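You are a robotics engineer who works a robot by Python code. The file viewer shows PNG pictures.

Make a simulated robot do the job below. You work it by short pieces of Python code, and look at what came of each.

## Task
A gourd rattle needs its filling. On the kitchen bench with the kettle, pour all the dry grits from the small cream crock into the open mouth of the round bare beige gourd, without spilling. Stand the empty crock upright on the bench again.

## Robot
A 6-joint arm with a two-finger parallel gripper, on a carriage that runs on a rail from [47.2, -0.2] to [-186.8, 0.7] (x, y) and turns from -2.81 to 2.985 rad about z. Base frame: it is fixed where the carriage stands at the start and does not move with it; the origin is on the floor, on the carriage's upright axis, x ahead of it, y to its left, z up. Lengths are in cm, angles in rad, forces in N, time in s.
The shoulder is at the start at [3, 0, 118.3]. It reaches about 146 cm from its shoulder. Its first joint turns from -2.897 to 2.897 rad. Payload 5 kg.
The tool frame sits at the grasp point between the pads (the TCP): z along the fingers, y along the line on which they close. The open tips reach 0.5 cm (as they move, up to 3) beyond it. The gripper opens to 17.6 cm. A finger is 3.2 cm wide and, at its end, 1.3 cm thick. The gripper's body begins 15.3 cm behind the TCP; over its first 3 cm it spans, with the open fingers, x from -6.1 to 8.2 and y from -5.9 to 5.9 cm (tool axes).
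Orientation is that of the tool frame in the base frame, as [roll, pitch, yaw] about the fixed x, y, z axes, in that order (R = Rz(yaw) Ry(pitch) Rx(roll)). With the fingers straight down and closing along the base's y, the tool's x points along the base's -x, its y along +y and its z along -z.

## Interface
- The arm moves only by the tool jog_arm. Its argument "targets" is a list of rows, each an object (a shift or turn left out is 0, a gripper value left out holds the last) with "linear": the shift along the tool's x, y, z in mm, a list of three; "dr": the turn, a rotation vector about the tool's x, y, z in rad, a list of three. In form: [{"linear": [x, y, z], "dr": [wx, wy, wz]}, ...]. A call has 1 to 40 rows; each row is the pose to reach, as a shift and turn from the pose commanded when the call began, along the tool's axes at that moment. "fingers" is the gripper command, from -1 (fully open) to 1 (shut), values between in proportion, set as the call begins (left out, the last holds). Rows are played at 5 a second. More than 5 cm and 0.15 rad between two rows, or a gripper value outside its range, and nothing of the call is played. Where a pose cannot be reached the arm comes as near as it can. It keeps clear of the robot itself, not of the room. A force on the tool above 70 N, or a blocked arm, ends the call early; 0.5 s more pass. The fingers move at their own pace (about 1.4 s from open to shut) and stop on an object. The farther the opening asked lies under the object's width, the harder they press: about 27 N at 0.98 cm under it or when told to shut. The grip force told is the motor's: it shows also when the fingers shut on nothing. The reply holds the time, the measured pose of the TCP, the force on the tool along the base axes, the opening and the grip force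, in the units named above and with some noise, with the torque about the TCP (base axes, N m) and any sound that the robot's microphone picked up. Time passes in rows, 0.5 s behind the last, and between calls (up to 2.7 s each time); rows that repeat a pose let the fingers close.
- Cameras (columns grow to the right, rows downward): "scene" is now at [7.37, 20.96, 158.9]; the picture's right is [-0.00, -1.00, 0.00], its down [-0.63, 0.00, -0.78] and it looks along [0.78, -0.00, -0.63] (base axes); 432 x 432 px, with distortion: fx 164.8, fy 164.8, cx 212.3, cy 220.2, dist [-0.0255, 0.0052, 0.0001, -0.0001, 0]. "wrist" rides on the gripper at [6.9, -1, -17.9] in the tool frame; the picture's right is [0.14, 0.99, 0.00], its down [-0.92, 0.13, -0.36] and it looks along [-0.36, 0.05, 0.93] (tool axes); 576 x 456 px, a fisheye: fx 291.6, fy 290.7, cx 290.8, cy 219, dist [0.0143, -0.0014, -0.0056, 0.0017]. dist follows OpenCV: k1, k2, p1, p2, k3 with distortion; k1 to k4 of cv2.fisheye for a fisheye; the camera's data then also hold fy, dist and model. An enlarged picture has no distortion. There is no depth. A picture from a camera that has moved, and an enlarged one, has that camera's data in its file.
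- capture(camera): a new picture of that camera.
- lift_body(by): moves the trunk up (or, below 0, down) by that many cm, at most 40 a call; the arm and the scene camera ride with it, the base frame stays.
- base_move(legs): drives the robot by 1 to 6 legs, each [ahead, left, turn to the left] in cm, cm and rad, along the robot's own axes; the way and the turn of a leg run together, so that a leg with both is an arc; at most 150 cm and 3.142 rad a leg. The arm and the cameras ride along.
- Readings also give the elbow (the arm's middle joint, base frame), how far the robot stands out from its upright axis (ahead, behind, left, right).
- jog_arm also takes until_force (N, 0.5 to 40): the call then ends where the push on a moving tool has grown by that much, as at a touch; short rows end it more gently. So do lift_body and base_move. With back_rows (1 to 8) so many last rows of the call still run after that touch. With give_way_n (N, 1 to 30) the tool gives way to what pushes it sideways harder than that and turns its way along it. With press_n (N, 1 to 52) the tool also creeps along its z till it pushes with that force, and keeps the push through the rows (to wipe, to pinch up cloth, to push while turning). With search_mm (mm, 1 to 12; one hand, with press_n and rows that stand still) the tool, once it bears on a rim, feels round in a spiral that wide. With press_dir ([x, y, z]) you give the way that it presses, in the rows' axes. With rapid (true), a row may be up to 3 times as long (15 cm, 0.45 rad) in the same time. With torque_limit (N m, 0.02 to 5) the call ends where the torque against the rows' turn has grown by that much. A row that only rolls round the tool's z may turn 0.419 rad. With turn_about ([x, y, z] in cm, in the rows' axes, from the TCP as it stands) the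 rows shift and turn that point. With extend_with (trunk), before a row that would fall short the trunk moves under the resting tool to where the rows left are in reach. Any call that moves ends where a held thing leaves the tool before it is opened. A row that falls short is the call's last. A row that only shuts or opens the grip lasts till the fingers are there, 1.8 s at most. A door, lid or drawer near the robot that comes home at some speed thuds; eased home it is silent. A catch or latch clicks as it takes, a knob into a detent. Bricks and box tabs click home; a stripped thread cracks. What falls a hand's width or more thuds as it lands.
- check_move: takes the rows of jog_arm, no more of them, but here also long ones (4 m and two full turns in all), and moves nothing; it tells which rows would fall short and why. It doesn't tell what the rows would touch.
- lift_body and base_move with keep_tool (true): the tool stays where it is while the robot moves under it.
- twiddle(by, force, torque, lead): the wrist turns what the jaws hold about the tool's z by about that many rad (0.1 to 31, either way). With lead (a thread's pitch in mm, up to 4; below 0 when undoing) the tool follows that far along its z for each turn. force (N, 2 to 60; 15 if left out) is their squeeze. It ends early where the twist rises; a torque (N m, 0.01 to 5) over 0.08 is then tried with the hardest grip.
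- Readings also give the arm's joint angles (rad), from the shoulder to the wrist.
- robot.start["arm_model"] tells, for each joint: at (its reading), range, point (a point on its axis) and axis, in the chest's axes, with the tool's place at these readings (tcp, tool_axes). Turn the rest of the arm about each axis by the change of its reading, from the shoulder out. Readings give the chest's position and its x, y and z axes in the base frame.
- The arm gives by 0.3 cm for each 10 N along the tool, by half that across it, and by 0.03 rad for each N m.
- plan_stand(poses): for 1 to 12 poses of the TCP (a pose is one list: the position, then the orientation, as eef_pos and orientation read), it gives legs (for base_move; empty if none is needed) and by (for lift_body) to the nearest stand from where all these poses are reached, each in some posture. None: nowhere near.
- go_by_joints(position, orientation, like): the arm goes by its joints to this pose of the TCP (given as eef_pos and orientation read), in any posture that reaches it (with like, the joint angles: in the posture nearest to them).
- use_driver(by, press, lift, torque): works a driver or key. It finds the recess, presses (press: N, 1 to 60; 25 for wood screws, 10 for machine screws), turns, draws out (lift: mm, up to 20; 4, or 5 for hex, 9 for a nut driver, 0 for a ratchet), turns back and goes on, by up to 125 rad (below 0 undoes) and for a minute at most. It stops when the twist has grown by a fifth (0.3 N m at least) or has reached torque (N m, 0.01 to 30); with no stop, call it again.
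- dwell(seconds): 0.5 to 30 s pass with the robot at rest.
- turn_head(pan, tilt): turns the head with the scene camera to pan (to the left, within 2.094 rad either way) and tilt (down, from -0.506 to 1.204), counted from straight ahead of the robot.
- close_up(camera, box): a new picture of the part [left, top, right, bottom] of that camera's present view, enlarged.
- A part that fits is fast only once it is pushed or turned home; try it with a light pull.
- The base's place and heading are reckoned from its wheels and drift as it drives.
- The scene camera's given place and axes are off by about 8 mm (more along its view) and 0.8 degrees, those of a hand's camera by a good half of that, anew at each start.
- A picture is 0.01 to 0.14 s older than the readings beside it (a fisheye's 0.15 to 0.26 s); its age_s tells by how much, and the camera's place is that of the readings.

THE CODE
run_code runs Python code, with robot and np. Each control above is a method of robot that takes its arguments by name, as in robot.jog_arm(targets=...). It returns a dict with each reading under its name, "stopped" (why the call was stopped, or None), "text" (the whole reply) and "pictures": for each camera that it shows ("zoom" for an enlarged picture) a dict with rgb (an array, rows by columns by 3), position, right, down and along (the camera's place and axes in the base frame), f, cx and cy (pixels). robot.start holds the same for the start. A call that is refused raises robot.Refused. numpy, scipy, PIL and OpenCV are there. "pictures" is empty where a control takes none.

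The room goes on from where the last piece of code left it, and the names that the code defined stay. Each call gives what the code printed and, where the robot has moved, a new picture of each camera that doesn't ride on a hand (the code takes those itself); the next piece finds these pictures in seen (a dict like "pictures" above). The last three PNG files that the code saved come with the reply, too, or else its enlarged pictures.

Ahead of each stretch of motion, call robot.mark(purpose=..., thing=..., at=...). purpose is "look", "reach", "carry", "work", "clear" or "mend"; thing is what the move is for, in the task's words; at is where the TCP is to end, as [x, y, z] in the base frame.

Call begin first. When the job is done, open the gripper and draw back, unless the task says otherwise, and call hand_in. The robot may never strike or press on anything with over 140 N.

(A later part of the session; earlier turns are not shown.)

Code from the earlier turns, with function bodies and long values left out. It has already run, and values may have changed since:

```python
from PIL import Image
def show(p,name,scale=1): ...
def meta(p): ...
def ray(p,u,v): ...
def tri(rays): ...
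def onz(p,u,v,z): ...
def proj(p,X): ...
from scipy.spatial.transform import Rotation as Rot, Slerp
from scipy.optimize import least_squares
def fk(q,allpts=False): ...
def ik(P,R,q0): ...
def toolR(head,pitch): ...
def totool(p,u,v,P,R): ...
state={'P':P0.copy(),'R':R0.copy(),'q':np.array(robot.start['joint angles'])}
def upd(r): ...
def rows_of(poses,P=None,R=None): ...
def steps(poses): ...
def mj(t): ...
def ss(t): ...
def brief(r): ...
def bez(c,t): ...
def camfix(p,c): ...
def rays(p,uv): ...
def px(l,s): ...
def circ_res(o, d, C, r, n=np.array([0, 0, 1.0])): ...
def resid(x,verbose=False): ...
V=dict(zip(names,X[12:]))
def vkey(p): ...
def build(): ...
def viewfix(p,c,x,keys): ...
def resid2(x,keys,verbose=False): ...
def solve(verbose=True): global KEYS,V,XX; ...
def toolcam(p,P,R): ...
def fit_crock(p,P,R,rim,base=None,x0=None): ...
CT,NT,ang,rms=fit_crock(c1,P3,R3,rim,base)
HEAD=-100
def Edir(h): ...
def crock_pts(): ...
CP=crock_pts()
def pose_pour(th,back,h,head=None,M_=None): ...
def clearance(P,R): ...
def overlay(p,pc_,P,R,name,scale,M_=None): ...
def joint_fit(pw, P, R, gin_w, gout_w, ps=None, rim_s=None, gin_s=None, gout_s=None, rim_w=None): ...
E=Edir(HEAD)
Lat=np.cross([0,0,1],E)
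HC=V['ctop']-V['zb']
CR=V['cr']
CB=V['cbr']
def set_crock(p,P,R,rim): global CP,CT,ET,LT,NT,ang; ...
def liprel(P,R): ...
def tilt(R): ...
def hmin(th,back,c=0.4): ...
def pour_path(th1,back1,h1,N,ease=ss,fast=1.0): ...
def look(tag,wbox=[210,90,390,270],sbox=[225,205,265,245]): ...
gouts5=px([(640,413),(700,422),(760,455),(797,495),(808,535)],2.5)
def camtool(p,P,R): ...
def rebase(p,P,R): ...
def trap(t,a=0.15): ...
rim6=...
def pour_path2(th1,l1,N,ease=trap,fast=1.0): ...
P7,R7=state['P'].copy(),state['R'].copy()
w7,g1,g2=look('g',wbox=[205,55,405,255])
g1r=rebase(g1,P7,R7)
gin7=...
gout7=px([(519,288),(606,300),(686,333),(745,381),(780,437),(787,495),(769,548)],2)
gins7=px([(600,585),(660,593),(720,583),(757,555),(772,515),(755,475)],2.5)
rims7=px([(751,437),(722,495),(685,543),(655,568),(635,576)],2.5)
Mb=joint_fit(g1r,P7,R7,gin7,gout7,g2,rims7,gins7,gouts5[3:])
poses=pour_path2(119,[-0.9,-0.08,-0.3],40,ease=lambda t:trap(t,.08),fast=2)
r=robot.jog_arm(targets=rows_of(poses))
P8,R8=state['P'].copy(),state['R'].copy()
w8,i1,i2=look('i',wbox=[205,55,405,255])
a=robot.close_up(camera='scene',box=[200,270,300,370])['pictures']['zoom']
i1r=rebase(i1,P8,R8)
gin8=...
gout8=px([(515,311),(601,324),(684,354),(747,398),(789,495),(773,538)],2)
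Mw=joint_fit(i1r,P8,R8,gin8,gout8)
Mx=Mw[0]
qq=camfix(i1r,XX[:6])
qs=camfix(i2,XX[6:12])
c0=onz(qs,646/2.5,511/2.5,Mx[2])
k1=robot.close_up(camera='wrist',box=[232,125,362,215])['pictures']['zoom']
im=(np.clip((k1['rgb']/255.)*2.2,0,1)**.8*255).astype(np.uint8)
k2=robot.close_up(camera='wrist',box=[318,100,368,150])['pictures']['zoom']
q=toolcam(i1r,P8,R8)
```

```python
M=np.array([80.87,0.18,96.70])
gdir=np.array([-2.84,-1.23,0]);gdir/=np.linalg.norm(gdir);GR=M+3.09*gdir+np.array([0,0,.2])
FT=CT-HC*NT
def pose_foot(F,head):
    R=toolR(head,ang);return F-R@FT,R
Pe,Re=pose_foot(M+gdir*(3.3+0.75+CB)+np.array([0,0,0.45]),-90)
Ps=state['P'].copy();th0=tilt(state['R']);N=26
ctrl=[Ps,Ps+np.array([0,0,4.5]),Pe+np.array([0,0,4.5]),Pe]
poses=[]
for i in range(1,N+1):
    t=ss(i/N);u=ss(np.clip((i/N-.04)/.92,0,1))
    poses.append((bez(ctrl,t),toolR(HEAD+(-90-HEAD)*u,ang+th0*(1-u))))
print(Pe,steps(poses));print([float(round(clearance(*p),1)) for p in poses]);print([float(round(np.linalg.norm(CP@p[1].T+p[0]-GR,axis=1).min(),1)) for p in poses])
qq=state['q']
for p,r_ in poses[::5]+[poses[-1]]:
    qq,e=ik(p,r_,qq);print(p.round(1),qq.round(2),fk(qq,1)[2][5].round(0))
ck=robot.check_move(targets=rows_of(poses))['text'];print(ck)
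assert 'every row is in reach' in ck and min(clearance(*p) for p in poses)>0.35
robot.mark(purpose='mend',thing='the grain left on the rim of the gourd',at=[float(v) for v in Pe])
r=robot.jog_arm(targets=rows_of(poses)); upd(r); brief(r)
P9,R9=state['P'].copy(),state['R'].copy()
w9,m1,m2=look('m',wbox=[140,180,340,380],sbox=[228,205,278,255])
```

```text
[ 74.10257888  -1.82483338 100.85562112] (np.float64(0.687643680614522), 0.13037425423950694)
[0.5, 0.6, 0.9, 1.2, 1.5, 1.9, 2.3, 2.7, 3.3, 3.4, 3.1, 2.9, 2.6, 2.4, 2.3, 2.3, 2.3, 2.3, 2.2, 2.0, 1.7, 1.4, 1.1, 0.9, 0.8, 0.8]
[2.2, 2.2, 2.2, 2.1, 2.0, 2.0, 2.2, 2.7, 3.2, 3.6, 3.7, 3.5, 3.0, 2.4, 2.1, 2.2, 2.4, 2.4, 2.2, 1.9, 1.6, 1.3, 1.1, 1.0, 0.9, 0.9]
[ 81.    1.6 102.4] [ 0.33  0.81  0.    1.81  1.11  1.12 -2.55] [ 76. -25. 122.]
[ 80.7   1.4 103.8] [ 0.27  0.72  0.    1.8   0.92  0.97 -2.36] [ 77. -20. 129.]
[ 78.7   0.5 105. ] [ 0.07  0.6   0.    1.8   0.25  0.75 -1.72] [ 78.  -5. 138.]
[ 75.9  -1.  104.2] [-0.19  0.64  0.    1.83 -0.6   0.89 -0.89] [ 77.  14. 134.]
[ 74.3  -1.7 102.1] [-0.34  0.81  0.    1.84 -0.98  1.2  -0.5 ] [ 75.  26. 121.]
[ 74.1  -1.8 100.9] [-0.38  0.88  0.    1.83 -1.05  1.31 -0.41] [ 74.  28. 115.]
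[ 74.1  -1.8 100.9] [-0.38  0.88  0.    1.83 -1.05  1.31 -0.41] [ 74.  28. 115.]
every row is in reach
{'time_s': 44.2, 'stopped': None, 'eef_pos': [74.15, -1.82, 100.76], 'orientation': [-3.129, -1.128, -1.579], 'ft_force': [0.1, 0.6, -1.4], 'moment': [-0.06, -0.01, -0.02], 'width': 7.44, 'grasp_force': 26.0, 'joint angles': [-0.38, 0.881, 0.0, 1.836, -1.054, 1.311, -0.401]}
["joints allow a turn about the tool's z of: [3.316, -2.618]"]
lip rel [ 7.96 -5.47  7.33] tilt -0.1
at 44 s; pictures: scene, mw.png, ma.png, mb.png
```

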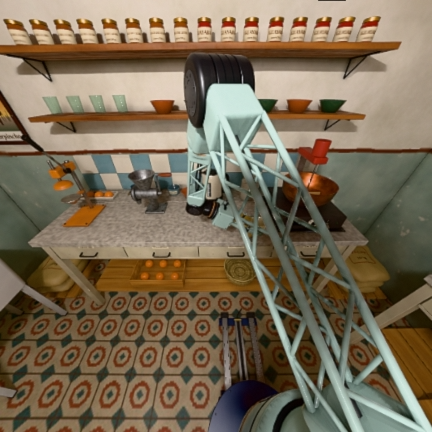

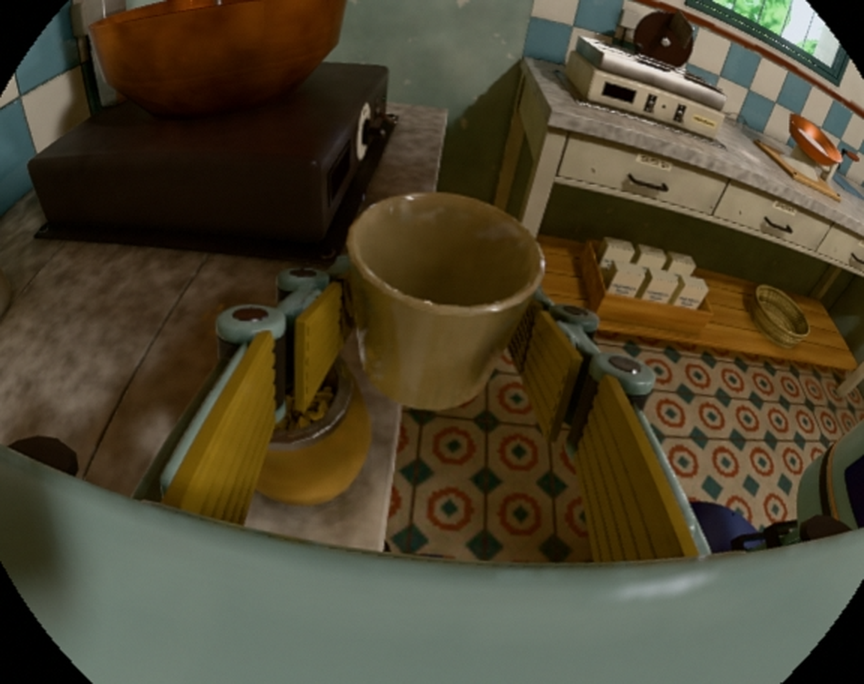

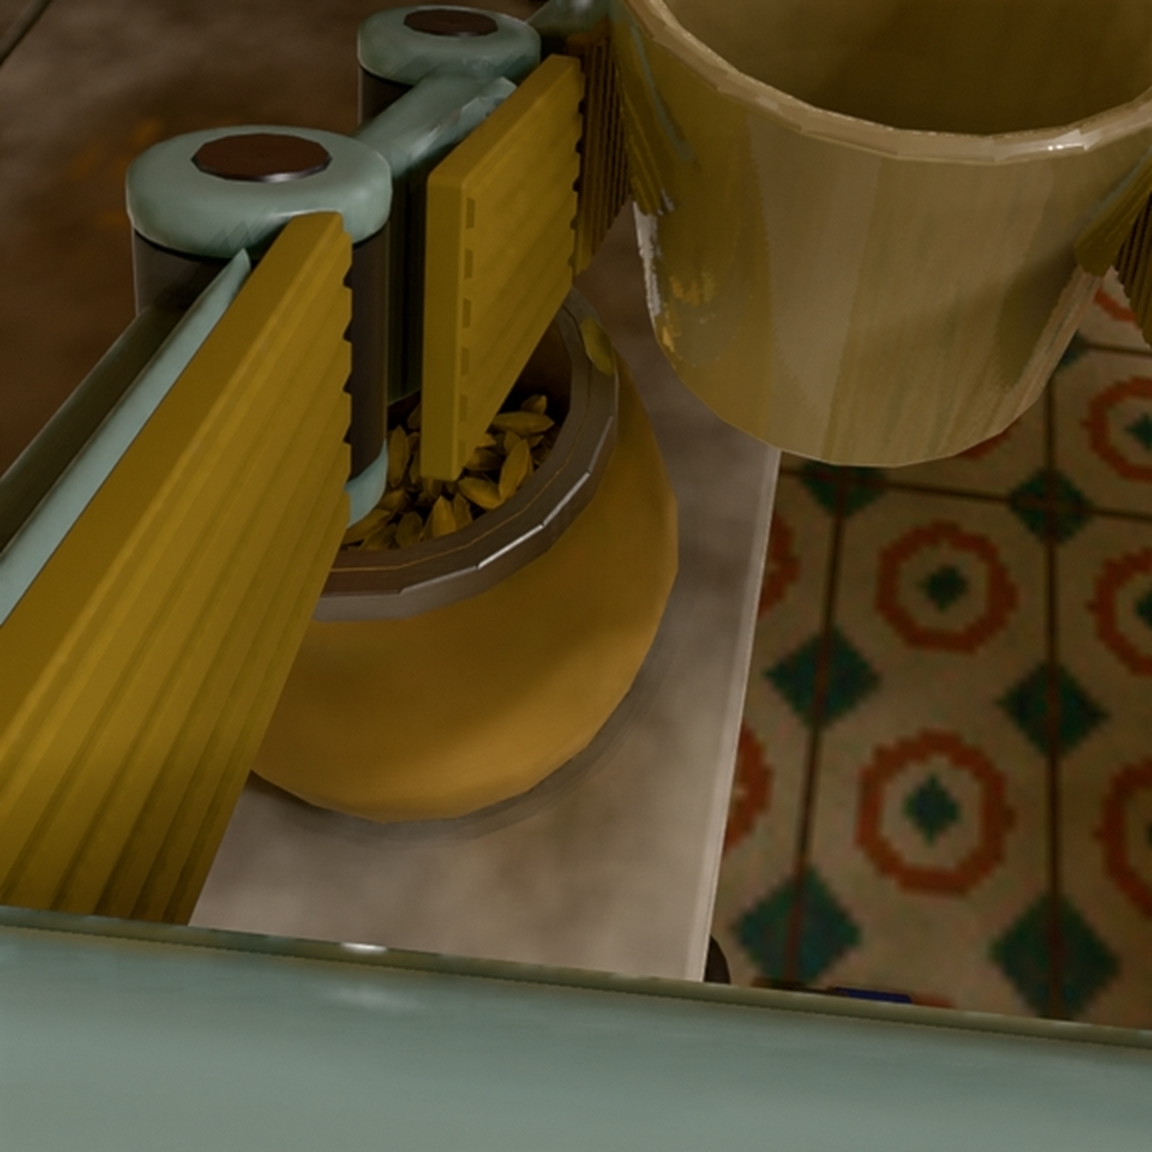

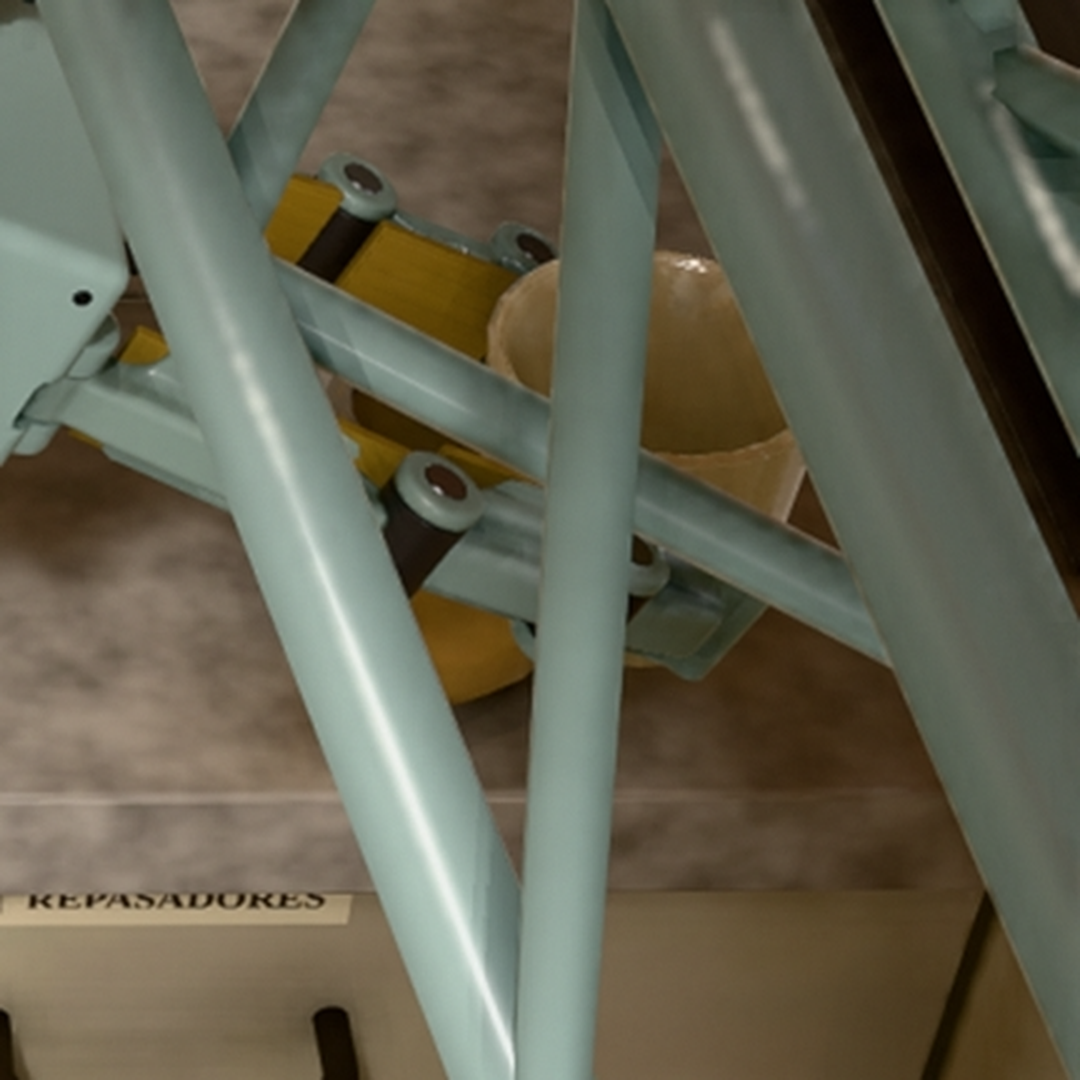

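```python
m3=robot.close_up(camera='wrist',box=[175,215,315,305])['pictures']['zoom']
im=(np.clip((m3['rgb']/255.)*1.8,0,1)**.85*255).astype(np.uint8);Image.fromarray(im).resize((int(im.shape[1]*2.5),int(im.shape[0]*2.5)),Image.LANCZOS).save('m3.png');print(meta(m3),m3['rgb'].shape)
m1r=rebase(m1,P9,R9)
gin9=px([(342,551),(400,549),(455,531),(505,500),(548,458),(570,410),(571,360)],2)
gout9=px([(322,594),(400,592),(478,568),(542,527),(588,475),(614,418),(618,365),(575,290)],2)
Mw=joint_fit(m1r,P9,R9,gin9,gout9);print(Mw)
foot=px([(672,368),(702,405),(745,434),(800,457),(860,467),(920,463),(975,447),(1015,424)],2)
qq_=camfix(m1r,XX[:6]);o,d=rays(qq_,foot);F0=P9+R9@FT
s=least_squares(lambda x:np.r_[circ_res(o,d,F0+x,CB,R9@NT),x/.1],np.zeros(3));print('foot',F0.round(2),s.x.round(2),s.fun.round(1))
print('foot over rim',(F0+s.x-Mw[0]).round(2), 'vs prior M',(F0-M).round(2))
print('grain',onz(qq_,598/2,346/2,Mw[0][2]+.2)-Mw[0])
overlay(m1,qq_,P9,R9,'o1.png',2,Mw[0])
```

```text
{'position': array([ 75.07,  11.46, 114.64]), 'right': array([-0.9908, -0.0631,  0.12  ]), 'down': array([-0.1283,  0.7224, -0.6795]), 'along': array([-0.0438, -0.6886, -0.7239]), 'f': 1113.4, 'cx': 480.3, 'cy': 116.9, 'age_s': 0.218} (576, 576, 3)
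(array([80.90168907, -0.24334718, 96.2154496 ]), array([0., 0., 0.]), np.float64(0.5231868333618662))
foot [74.15 -2.77 97.06] [0.01 0.02 0.03] [-0.   0.9 -0.2 -0.1 -0.4 -0.8 -0.1  1.   0.1  0.2  0.3]
foot over rim [-6.74 -2.51  0.87] vs prior M [-6.72 -2.95  0.36]
grain [-2.81967935 -1.19471417  0.2       ]
at 44 s; pictures: m3.png, o1.png
```

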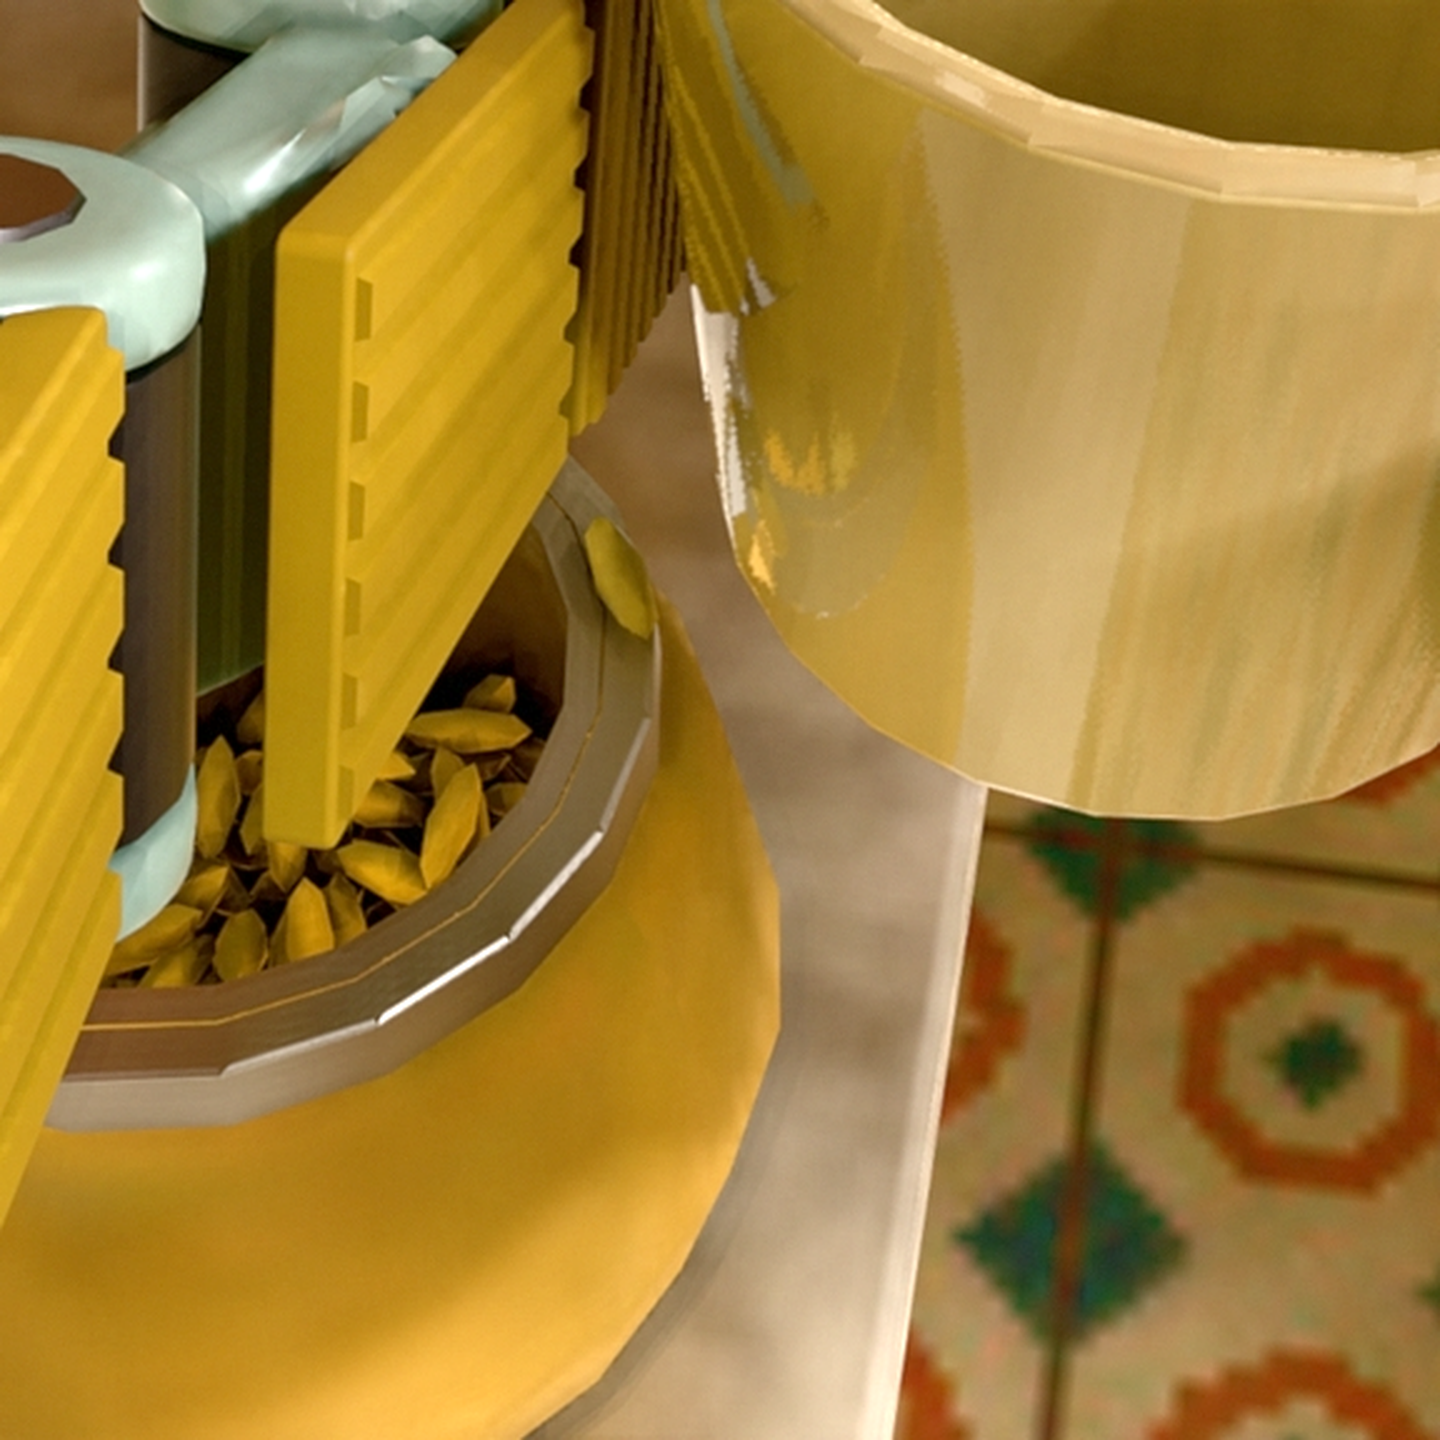

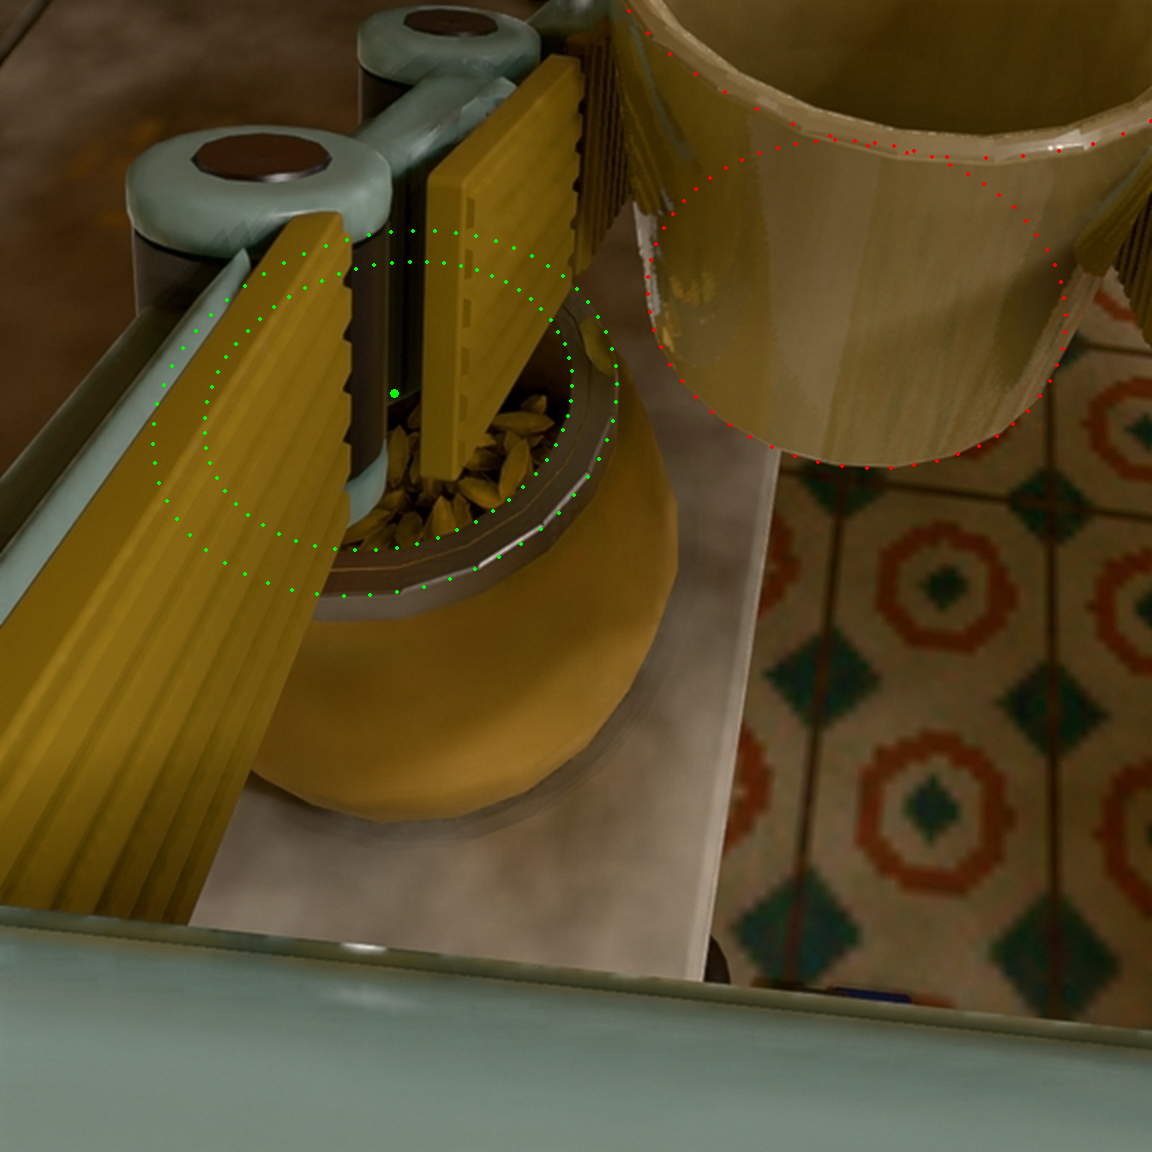

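```python
m3r=camfix(rebase(m3,P9,R9),XX[:6])
gi=px([(112,989),(228,983),(335,950),(432,890),(505,815),(552,735),(567,660),(560,590),(540,530)],2.5)
go=px([(60,1078),(222,1072),(380,1022),(510,938),(601,833),(650,718),(658,615),(570,456)],2.5)
def f(x,sp):
    o,d=rays(m3r,gi);e1_=circ_res(o,d,x,V['gri']);o,d=rays(m3r,go);return np.r_[e1_/1.5,circ_res(o,d,x,V['gro']-.02)/1.5,(x[:2]-[80.88,.22])/sp]
for sp in (5,.2,.12):
    s=least_squares(f,M,args=(sp,));print(sp,s.x.round(2),'foot over rim',round(F0[2]-s.x[2],2),np.sqrt((s.fun**2).mean()).round(2))
print('by bench contact: rim level at TCP z',91.62+V['gz']-V['zb'],'now',P9[2],'fk diff',fk(state['q'])[0][2]-91.78-(V['gz']-V['zb']))
```

```text
5 [ 8.084e+01 -3.000e-02  9.657e+01] foot over rim 0.49 0.48
0.2 [8.083e+01 1.000e-02 9.665e+01] foot over rim 0.41 0.55
0.12 [8.081e+01 6.000e-02 9.673e+01] foot over rim 0.33 0.62
by bench contact: rim level at TCP z 100.30079518942809 now 100.76 fk diff 0.425747146516116
at 44 s; pictures: none, as the robot has not moved
```

```python
Ps=state['P'].copy();N=12
poses=[(Ps-gdir*2.0*ss(i/N)+np.array([0,0,-0.28])*ss(min(1,i/3)),state['R']) for i in range(1,N+1)]
robot.mark(purpose='mend',thing='the grain left on the rim of the gourd',at=[float(v) for v in poses[-1][0]])
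r=robot.jog_arm(targets=rows_of(poses)); upd(r); brief(r)
P10,R10=state['P'].copy(),state['R'].copy()
w10,n1,n2=look('n',wbox=[160,190,340,370],sbox=[228,205,278,255])
```

```text
{'time_s': 46.6, 'stopped': None, 'eef_pos': [75.95, -0.96, 100.32], 'orientation': [-3.131, -1.127, -1.579], 'ft_force': [-0.1, -0.7, -1.7], 'moment': [0.01, 0.02, -0.07], 'width': 7.44, 'grasp_force': 26.4, 'joint angles': [-0.38, 0.901, 0.0, 1.787, -1.045, 1.326, -0.428]}
["joints allow a turn about the tool's z of: [3.316, -2.443]"]
lip rel [ 6.8  -3.85  6.89] tilt -0.0
at 47 s; pictures: scene, nw.png, na.png, nb.png
```

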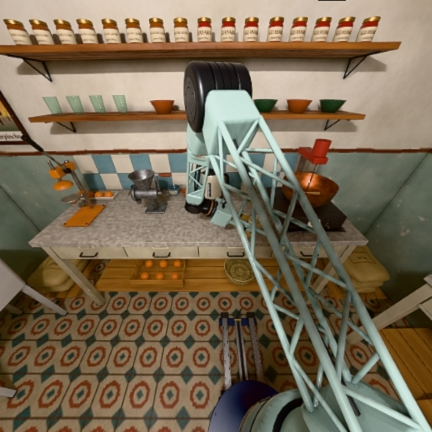

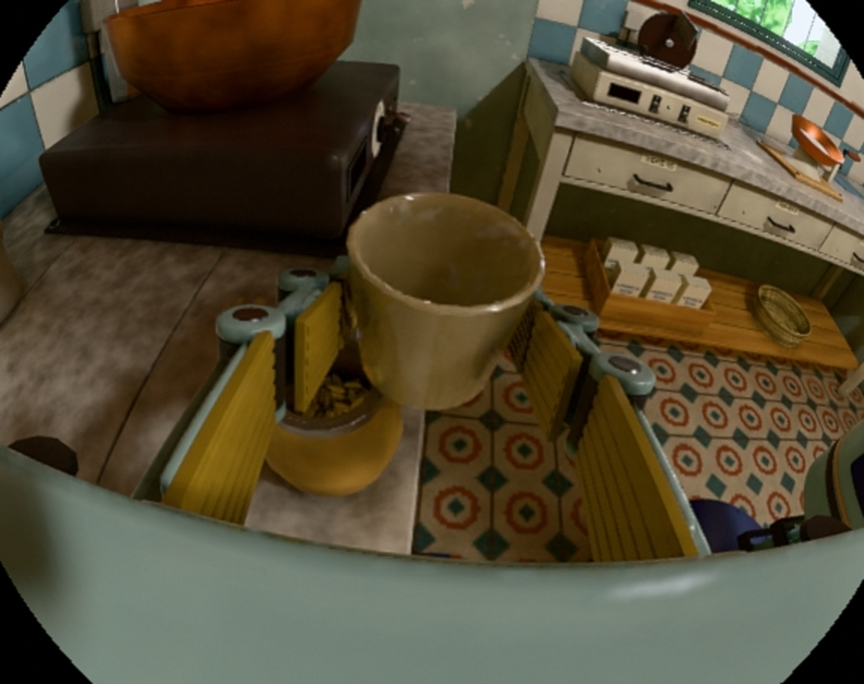

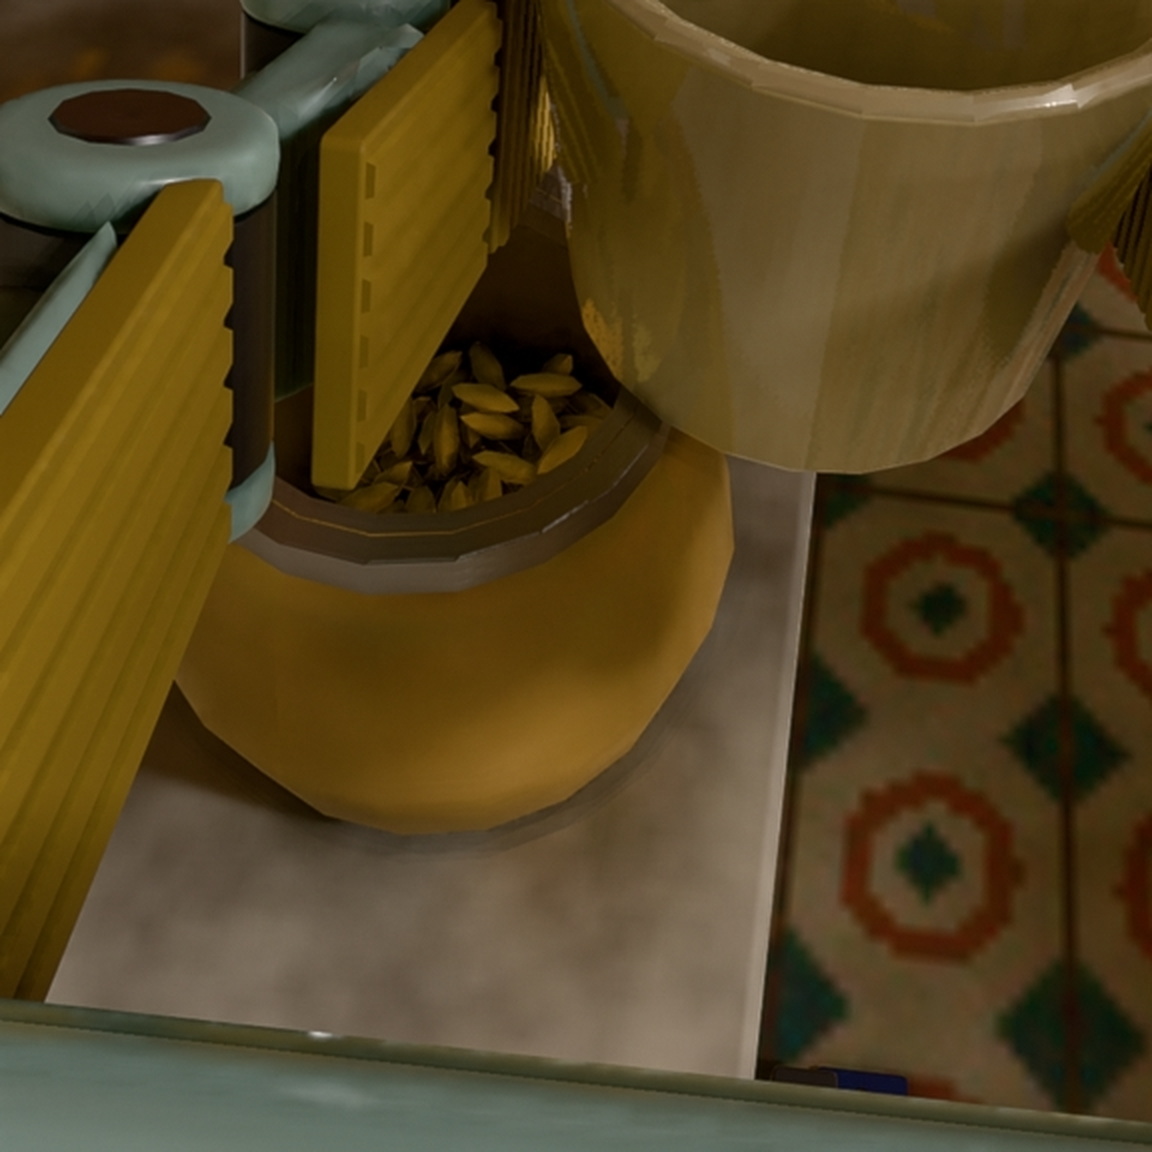

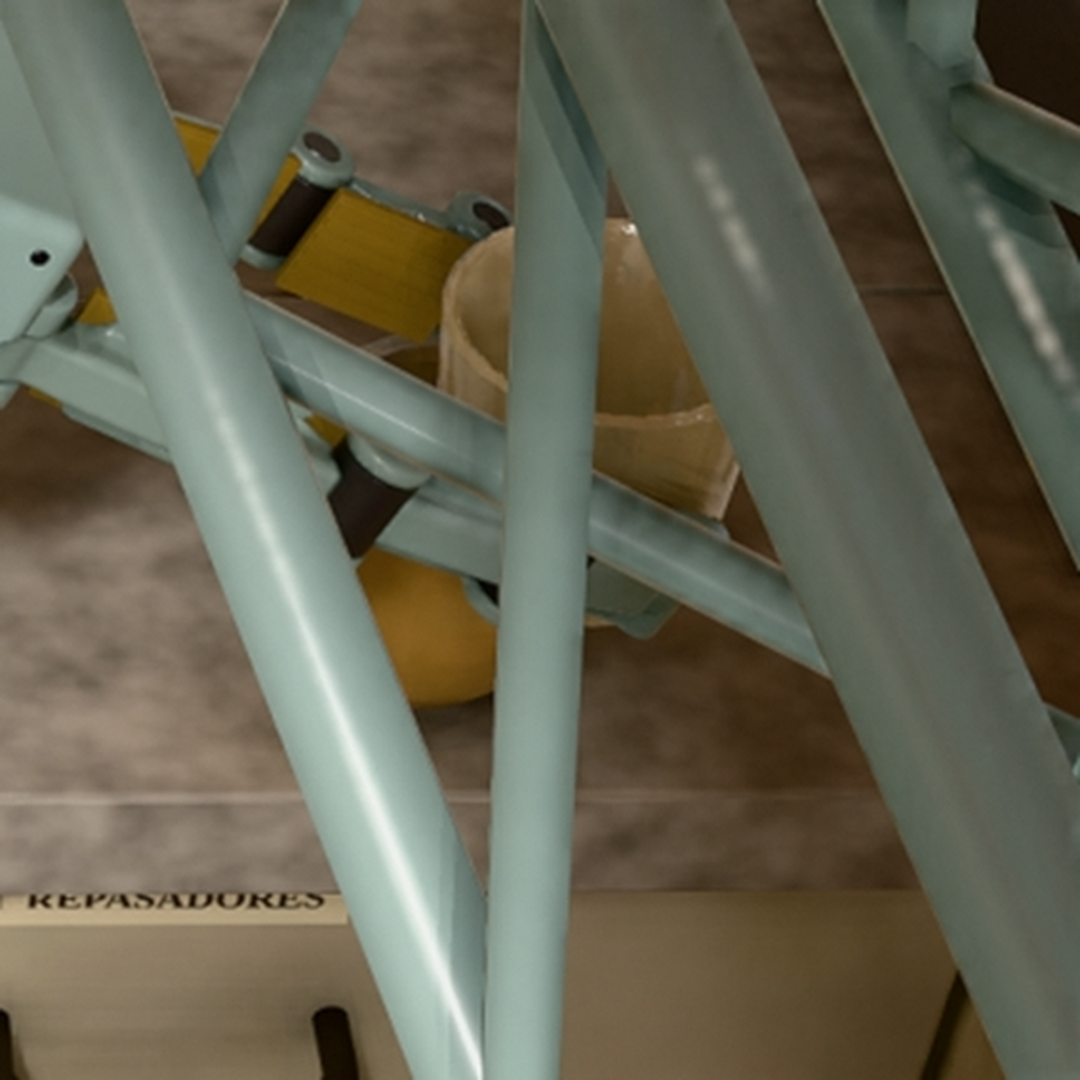

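```python
Ps=state['P'].copy();N=17
PD=np.array([86.46,26.9,91.62]);RD=toolR(-85,25.2);Pe=PD+np.array([0,0,0.9])
ctrl=[Ps,Ps+np.array([0.5,1.5,7]),Pe+np.array([-1,-3,11]),Pe]
sl=Slerp([0,1],Rot.from_matrix([state['R'],RD]))
poses=[(bez(ctrl,ss(i/N)),sl(ss(i/N)).as_matrix()) for i in range(1,N+1)]
print(steps(poses),[float(round(clearance(*p),1)) for p in poses])
robot.mark(purpose='carry',thing='empty crock',at=[float(v) for v in PD])
r=robot.jog_arm(targets=rows_of(poses)); upd(r); brief(r)
assert r['stopped'] is None
Ps=state['P'].copy()
poses=[(Ps+np.array([0,0,-dz]),state['R']) for dz in (0.3,0.55,0.75,0.9,1.05,1.2,1.35,1.5)]
r=robot.jog_arm(targets=rows_of(poses),until_force=3); upd(r); brief(r)
P11,R11=state['P'].copy(),state['R'].copy()
w11,p1,p2=look('p',wbox=[320,40,410,130],sbox=[230,212,266,248])
```

```text
(np.float64(3.697422988039194), 0.0075887792209043655) [0.1, 0.7, 1.4, 2.2, 2.9, 3.4, 3.4, 4.2, 6.7, 9.7, 12.3, 14.4, 16.2, 17.3, 18.0, 18.3, 18.3]
{'time_s': 50.7, 'stopped': None, 'eef_pos': [86.57, 27.0, 92.62], 'orientation': [-3.131, -1.131, -1.492], 'ft_force': [0.3, -0.6, -2.2], 'moment': [0.01, -0.02, 0.06], 'width': 7.44, 'grasp_force': 26.3, 'joint angles': [-0.613, 1.213, 0.0, 1.14, -0.901, 1.593, -0.656]}
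["joints allow a turn about the tool's z of: [3.665, -2.269]"]
{'time_s': 52.6, 'stopped': "stopped in row 7: the force on the tool changed by as much as was asked; the commanded pose now lies on the row's line, as far along as the tool got", 'eef_pos': [86.57, 26.9, 91.76], 'orientation': [-3.137, -1.13, -1.491], 'ft_force': [1.1, -0.5, -0.4], 'moment': [0.04, 0.06, 0.03], 'width': 7.44, 'grasp_force': 26.5, 'joint angles': [-0.613, 1.225, 0.0, 1.138, -0.899, 1.588, -0.651]}
["joints allow a turn about the tool's z of: [3.665, -2.269]", "stopped in row 7: the force on the tool changed by as much as was asked; the commanded pose now lies on the row's line, as far along as the tool got"]
lip rel [-22.57   2.17  -1.66] tilt -0.2
at 53 s; pictures: scene, pw.png, pa.png, pb.png
```

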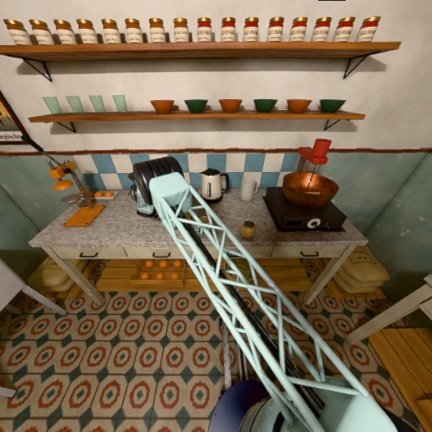

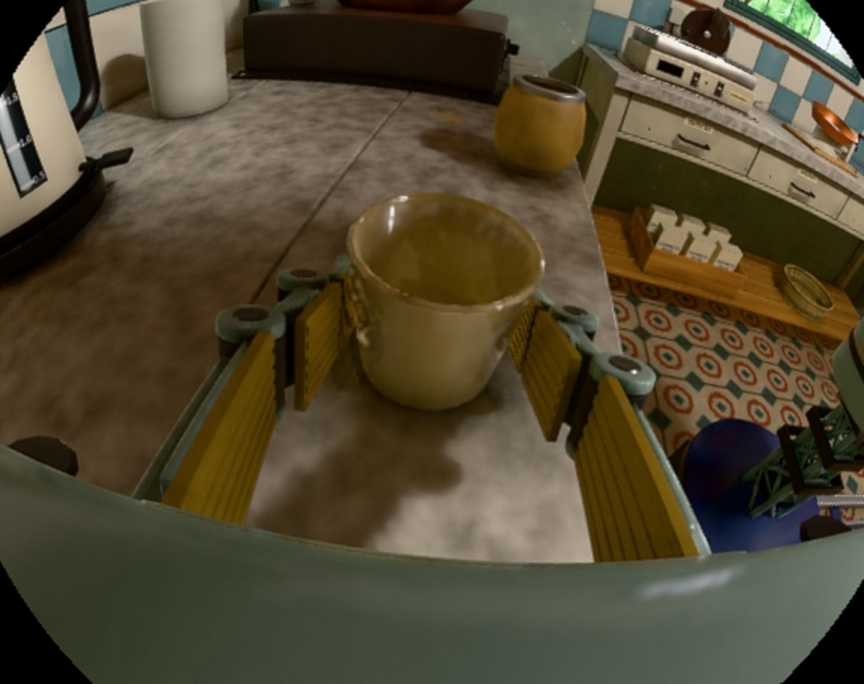

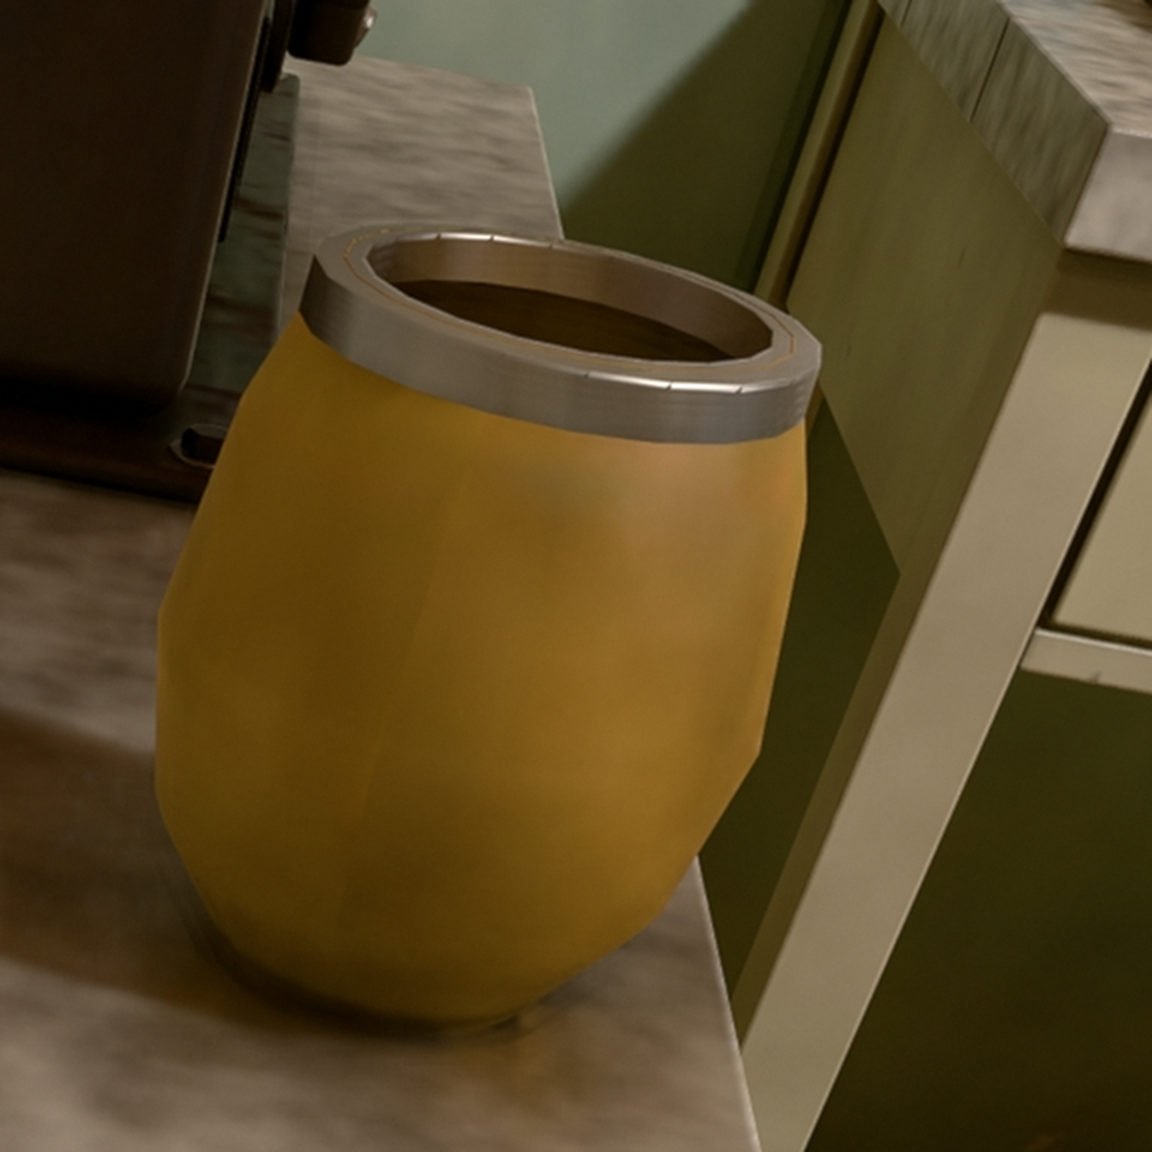

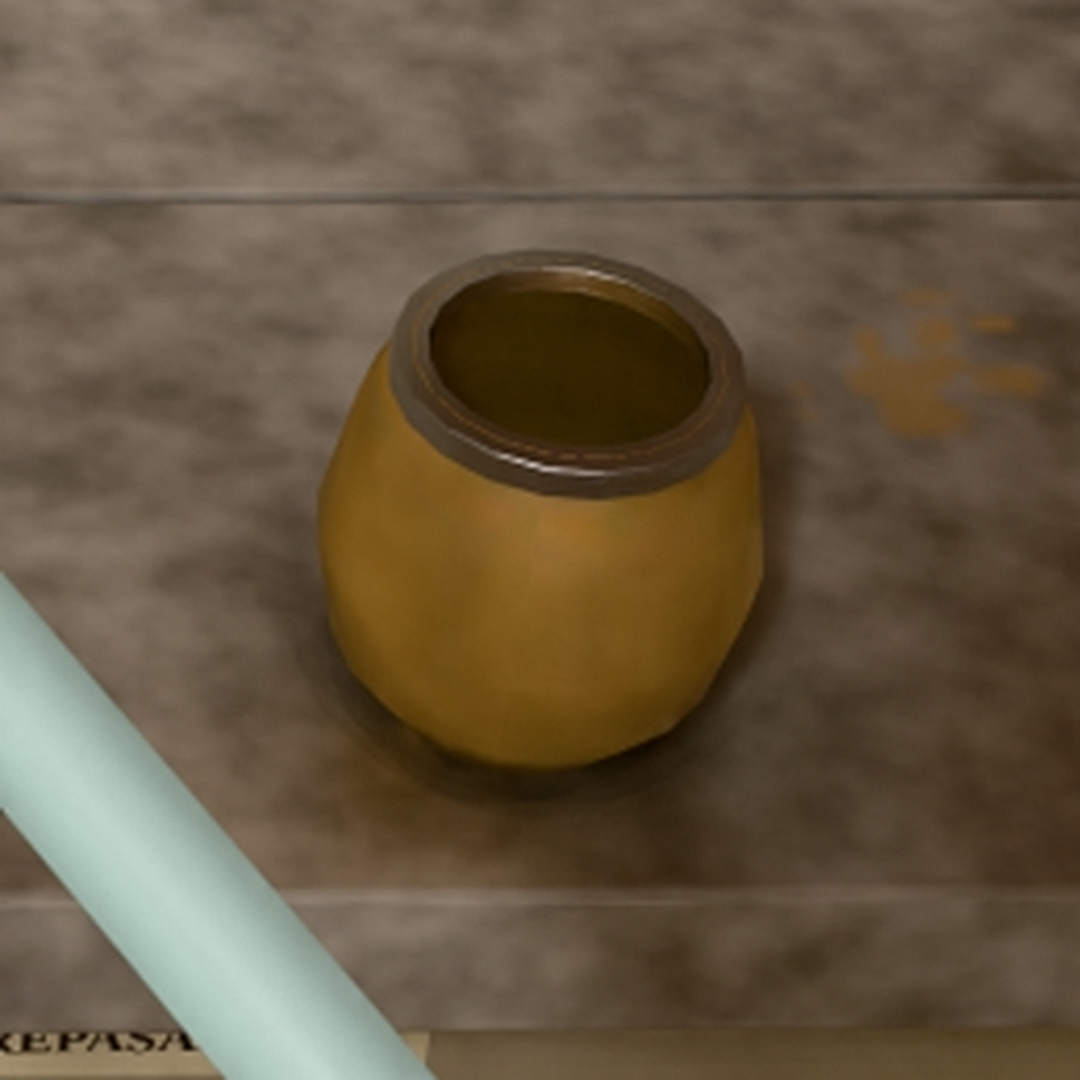

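```python
Ps=state['P'].copy();Rs=state['R'].copy();N=15
Pe=np.array([84.5,30,111]);Re=toolR(-85,60)
ctrl=[Ps,Ps-6*Rs[:,2]+np.array([0,0,3]),Pe+np.array([0,2,-7]),Pe]
sl=Slerp([0,1],Rot.from_matrix([Rs,Re]))
poses=[(Ps,Rs)]*2+[(bez(ctrl,ss(i/N)),sl(ss(np.clip((i/N-.2)/.8,0,1))).as_matrix()) for i in range(1,N+1)]
print(steps(poses));ck=robot.check_move(targets=rows_of(poses))['text'];print(ck);assert 'every row is in reach' in ck
robot.mark(purpose='clear',thing='empty crock',at=[float(v) for v in Pe])
r=robot.jog_arm(targets=rows_of(poses),fingers=-0.7); upd(r); brief(r)
w=robot.capture(camera='wrist')['pictures']['wrist'];show(w,'q0.png',1.8)
u,v=proj(camfix(w,XX[:6]),np.array([86.5,26,91]))[0];print(u,v)
a=robot.close_up(camera='wrist',box=[int(u-50),int(v-50),int(u+50),int(v+50)])['pictures']['zoom'];show(a,'q1.png',1.5)
u,v=proj(camfix(w,XX[:6]),M+np.array([0,0,-3]))[0];print(u,v)
a=robot.close_up(camera='wrist',box=[int(u-70),max(0,int(v-70)),int(u+70),max(0,int(v-70))+140])['pictures']['zoom'];show(a,'q2.png',1.8)
```

```text
(np.float64(1.9715314173000766), 0.07510067462982728)
every row is in reach
{'time_s': 57.2, 'stopped': None, 'eef_pos': [84.65, 30.01, 110.85], 'orientation': [3.14, -0.523, -1.474], 'ft_force': [0.0, -0.5, 0.5], 'moment': [0.06, -0.04, 0.01], 'width': 14.95, 'grasp_force': 0.1, 'joint angles': [-0.527, 0.806, 0.0, 1.306, -0.487, 1.302, -0.941]}
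["joints allow a turn about the tool's z of: [3.84, -1.92]"]
271.63213045200814 204.796841843063
345.9666604803815 54.57302113838659
at 57 s; pictures: scene, q0.png, q1.png, q2.png
```

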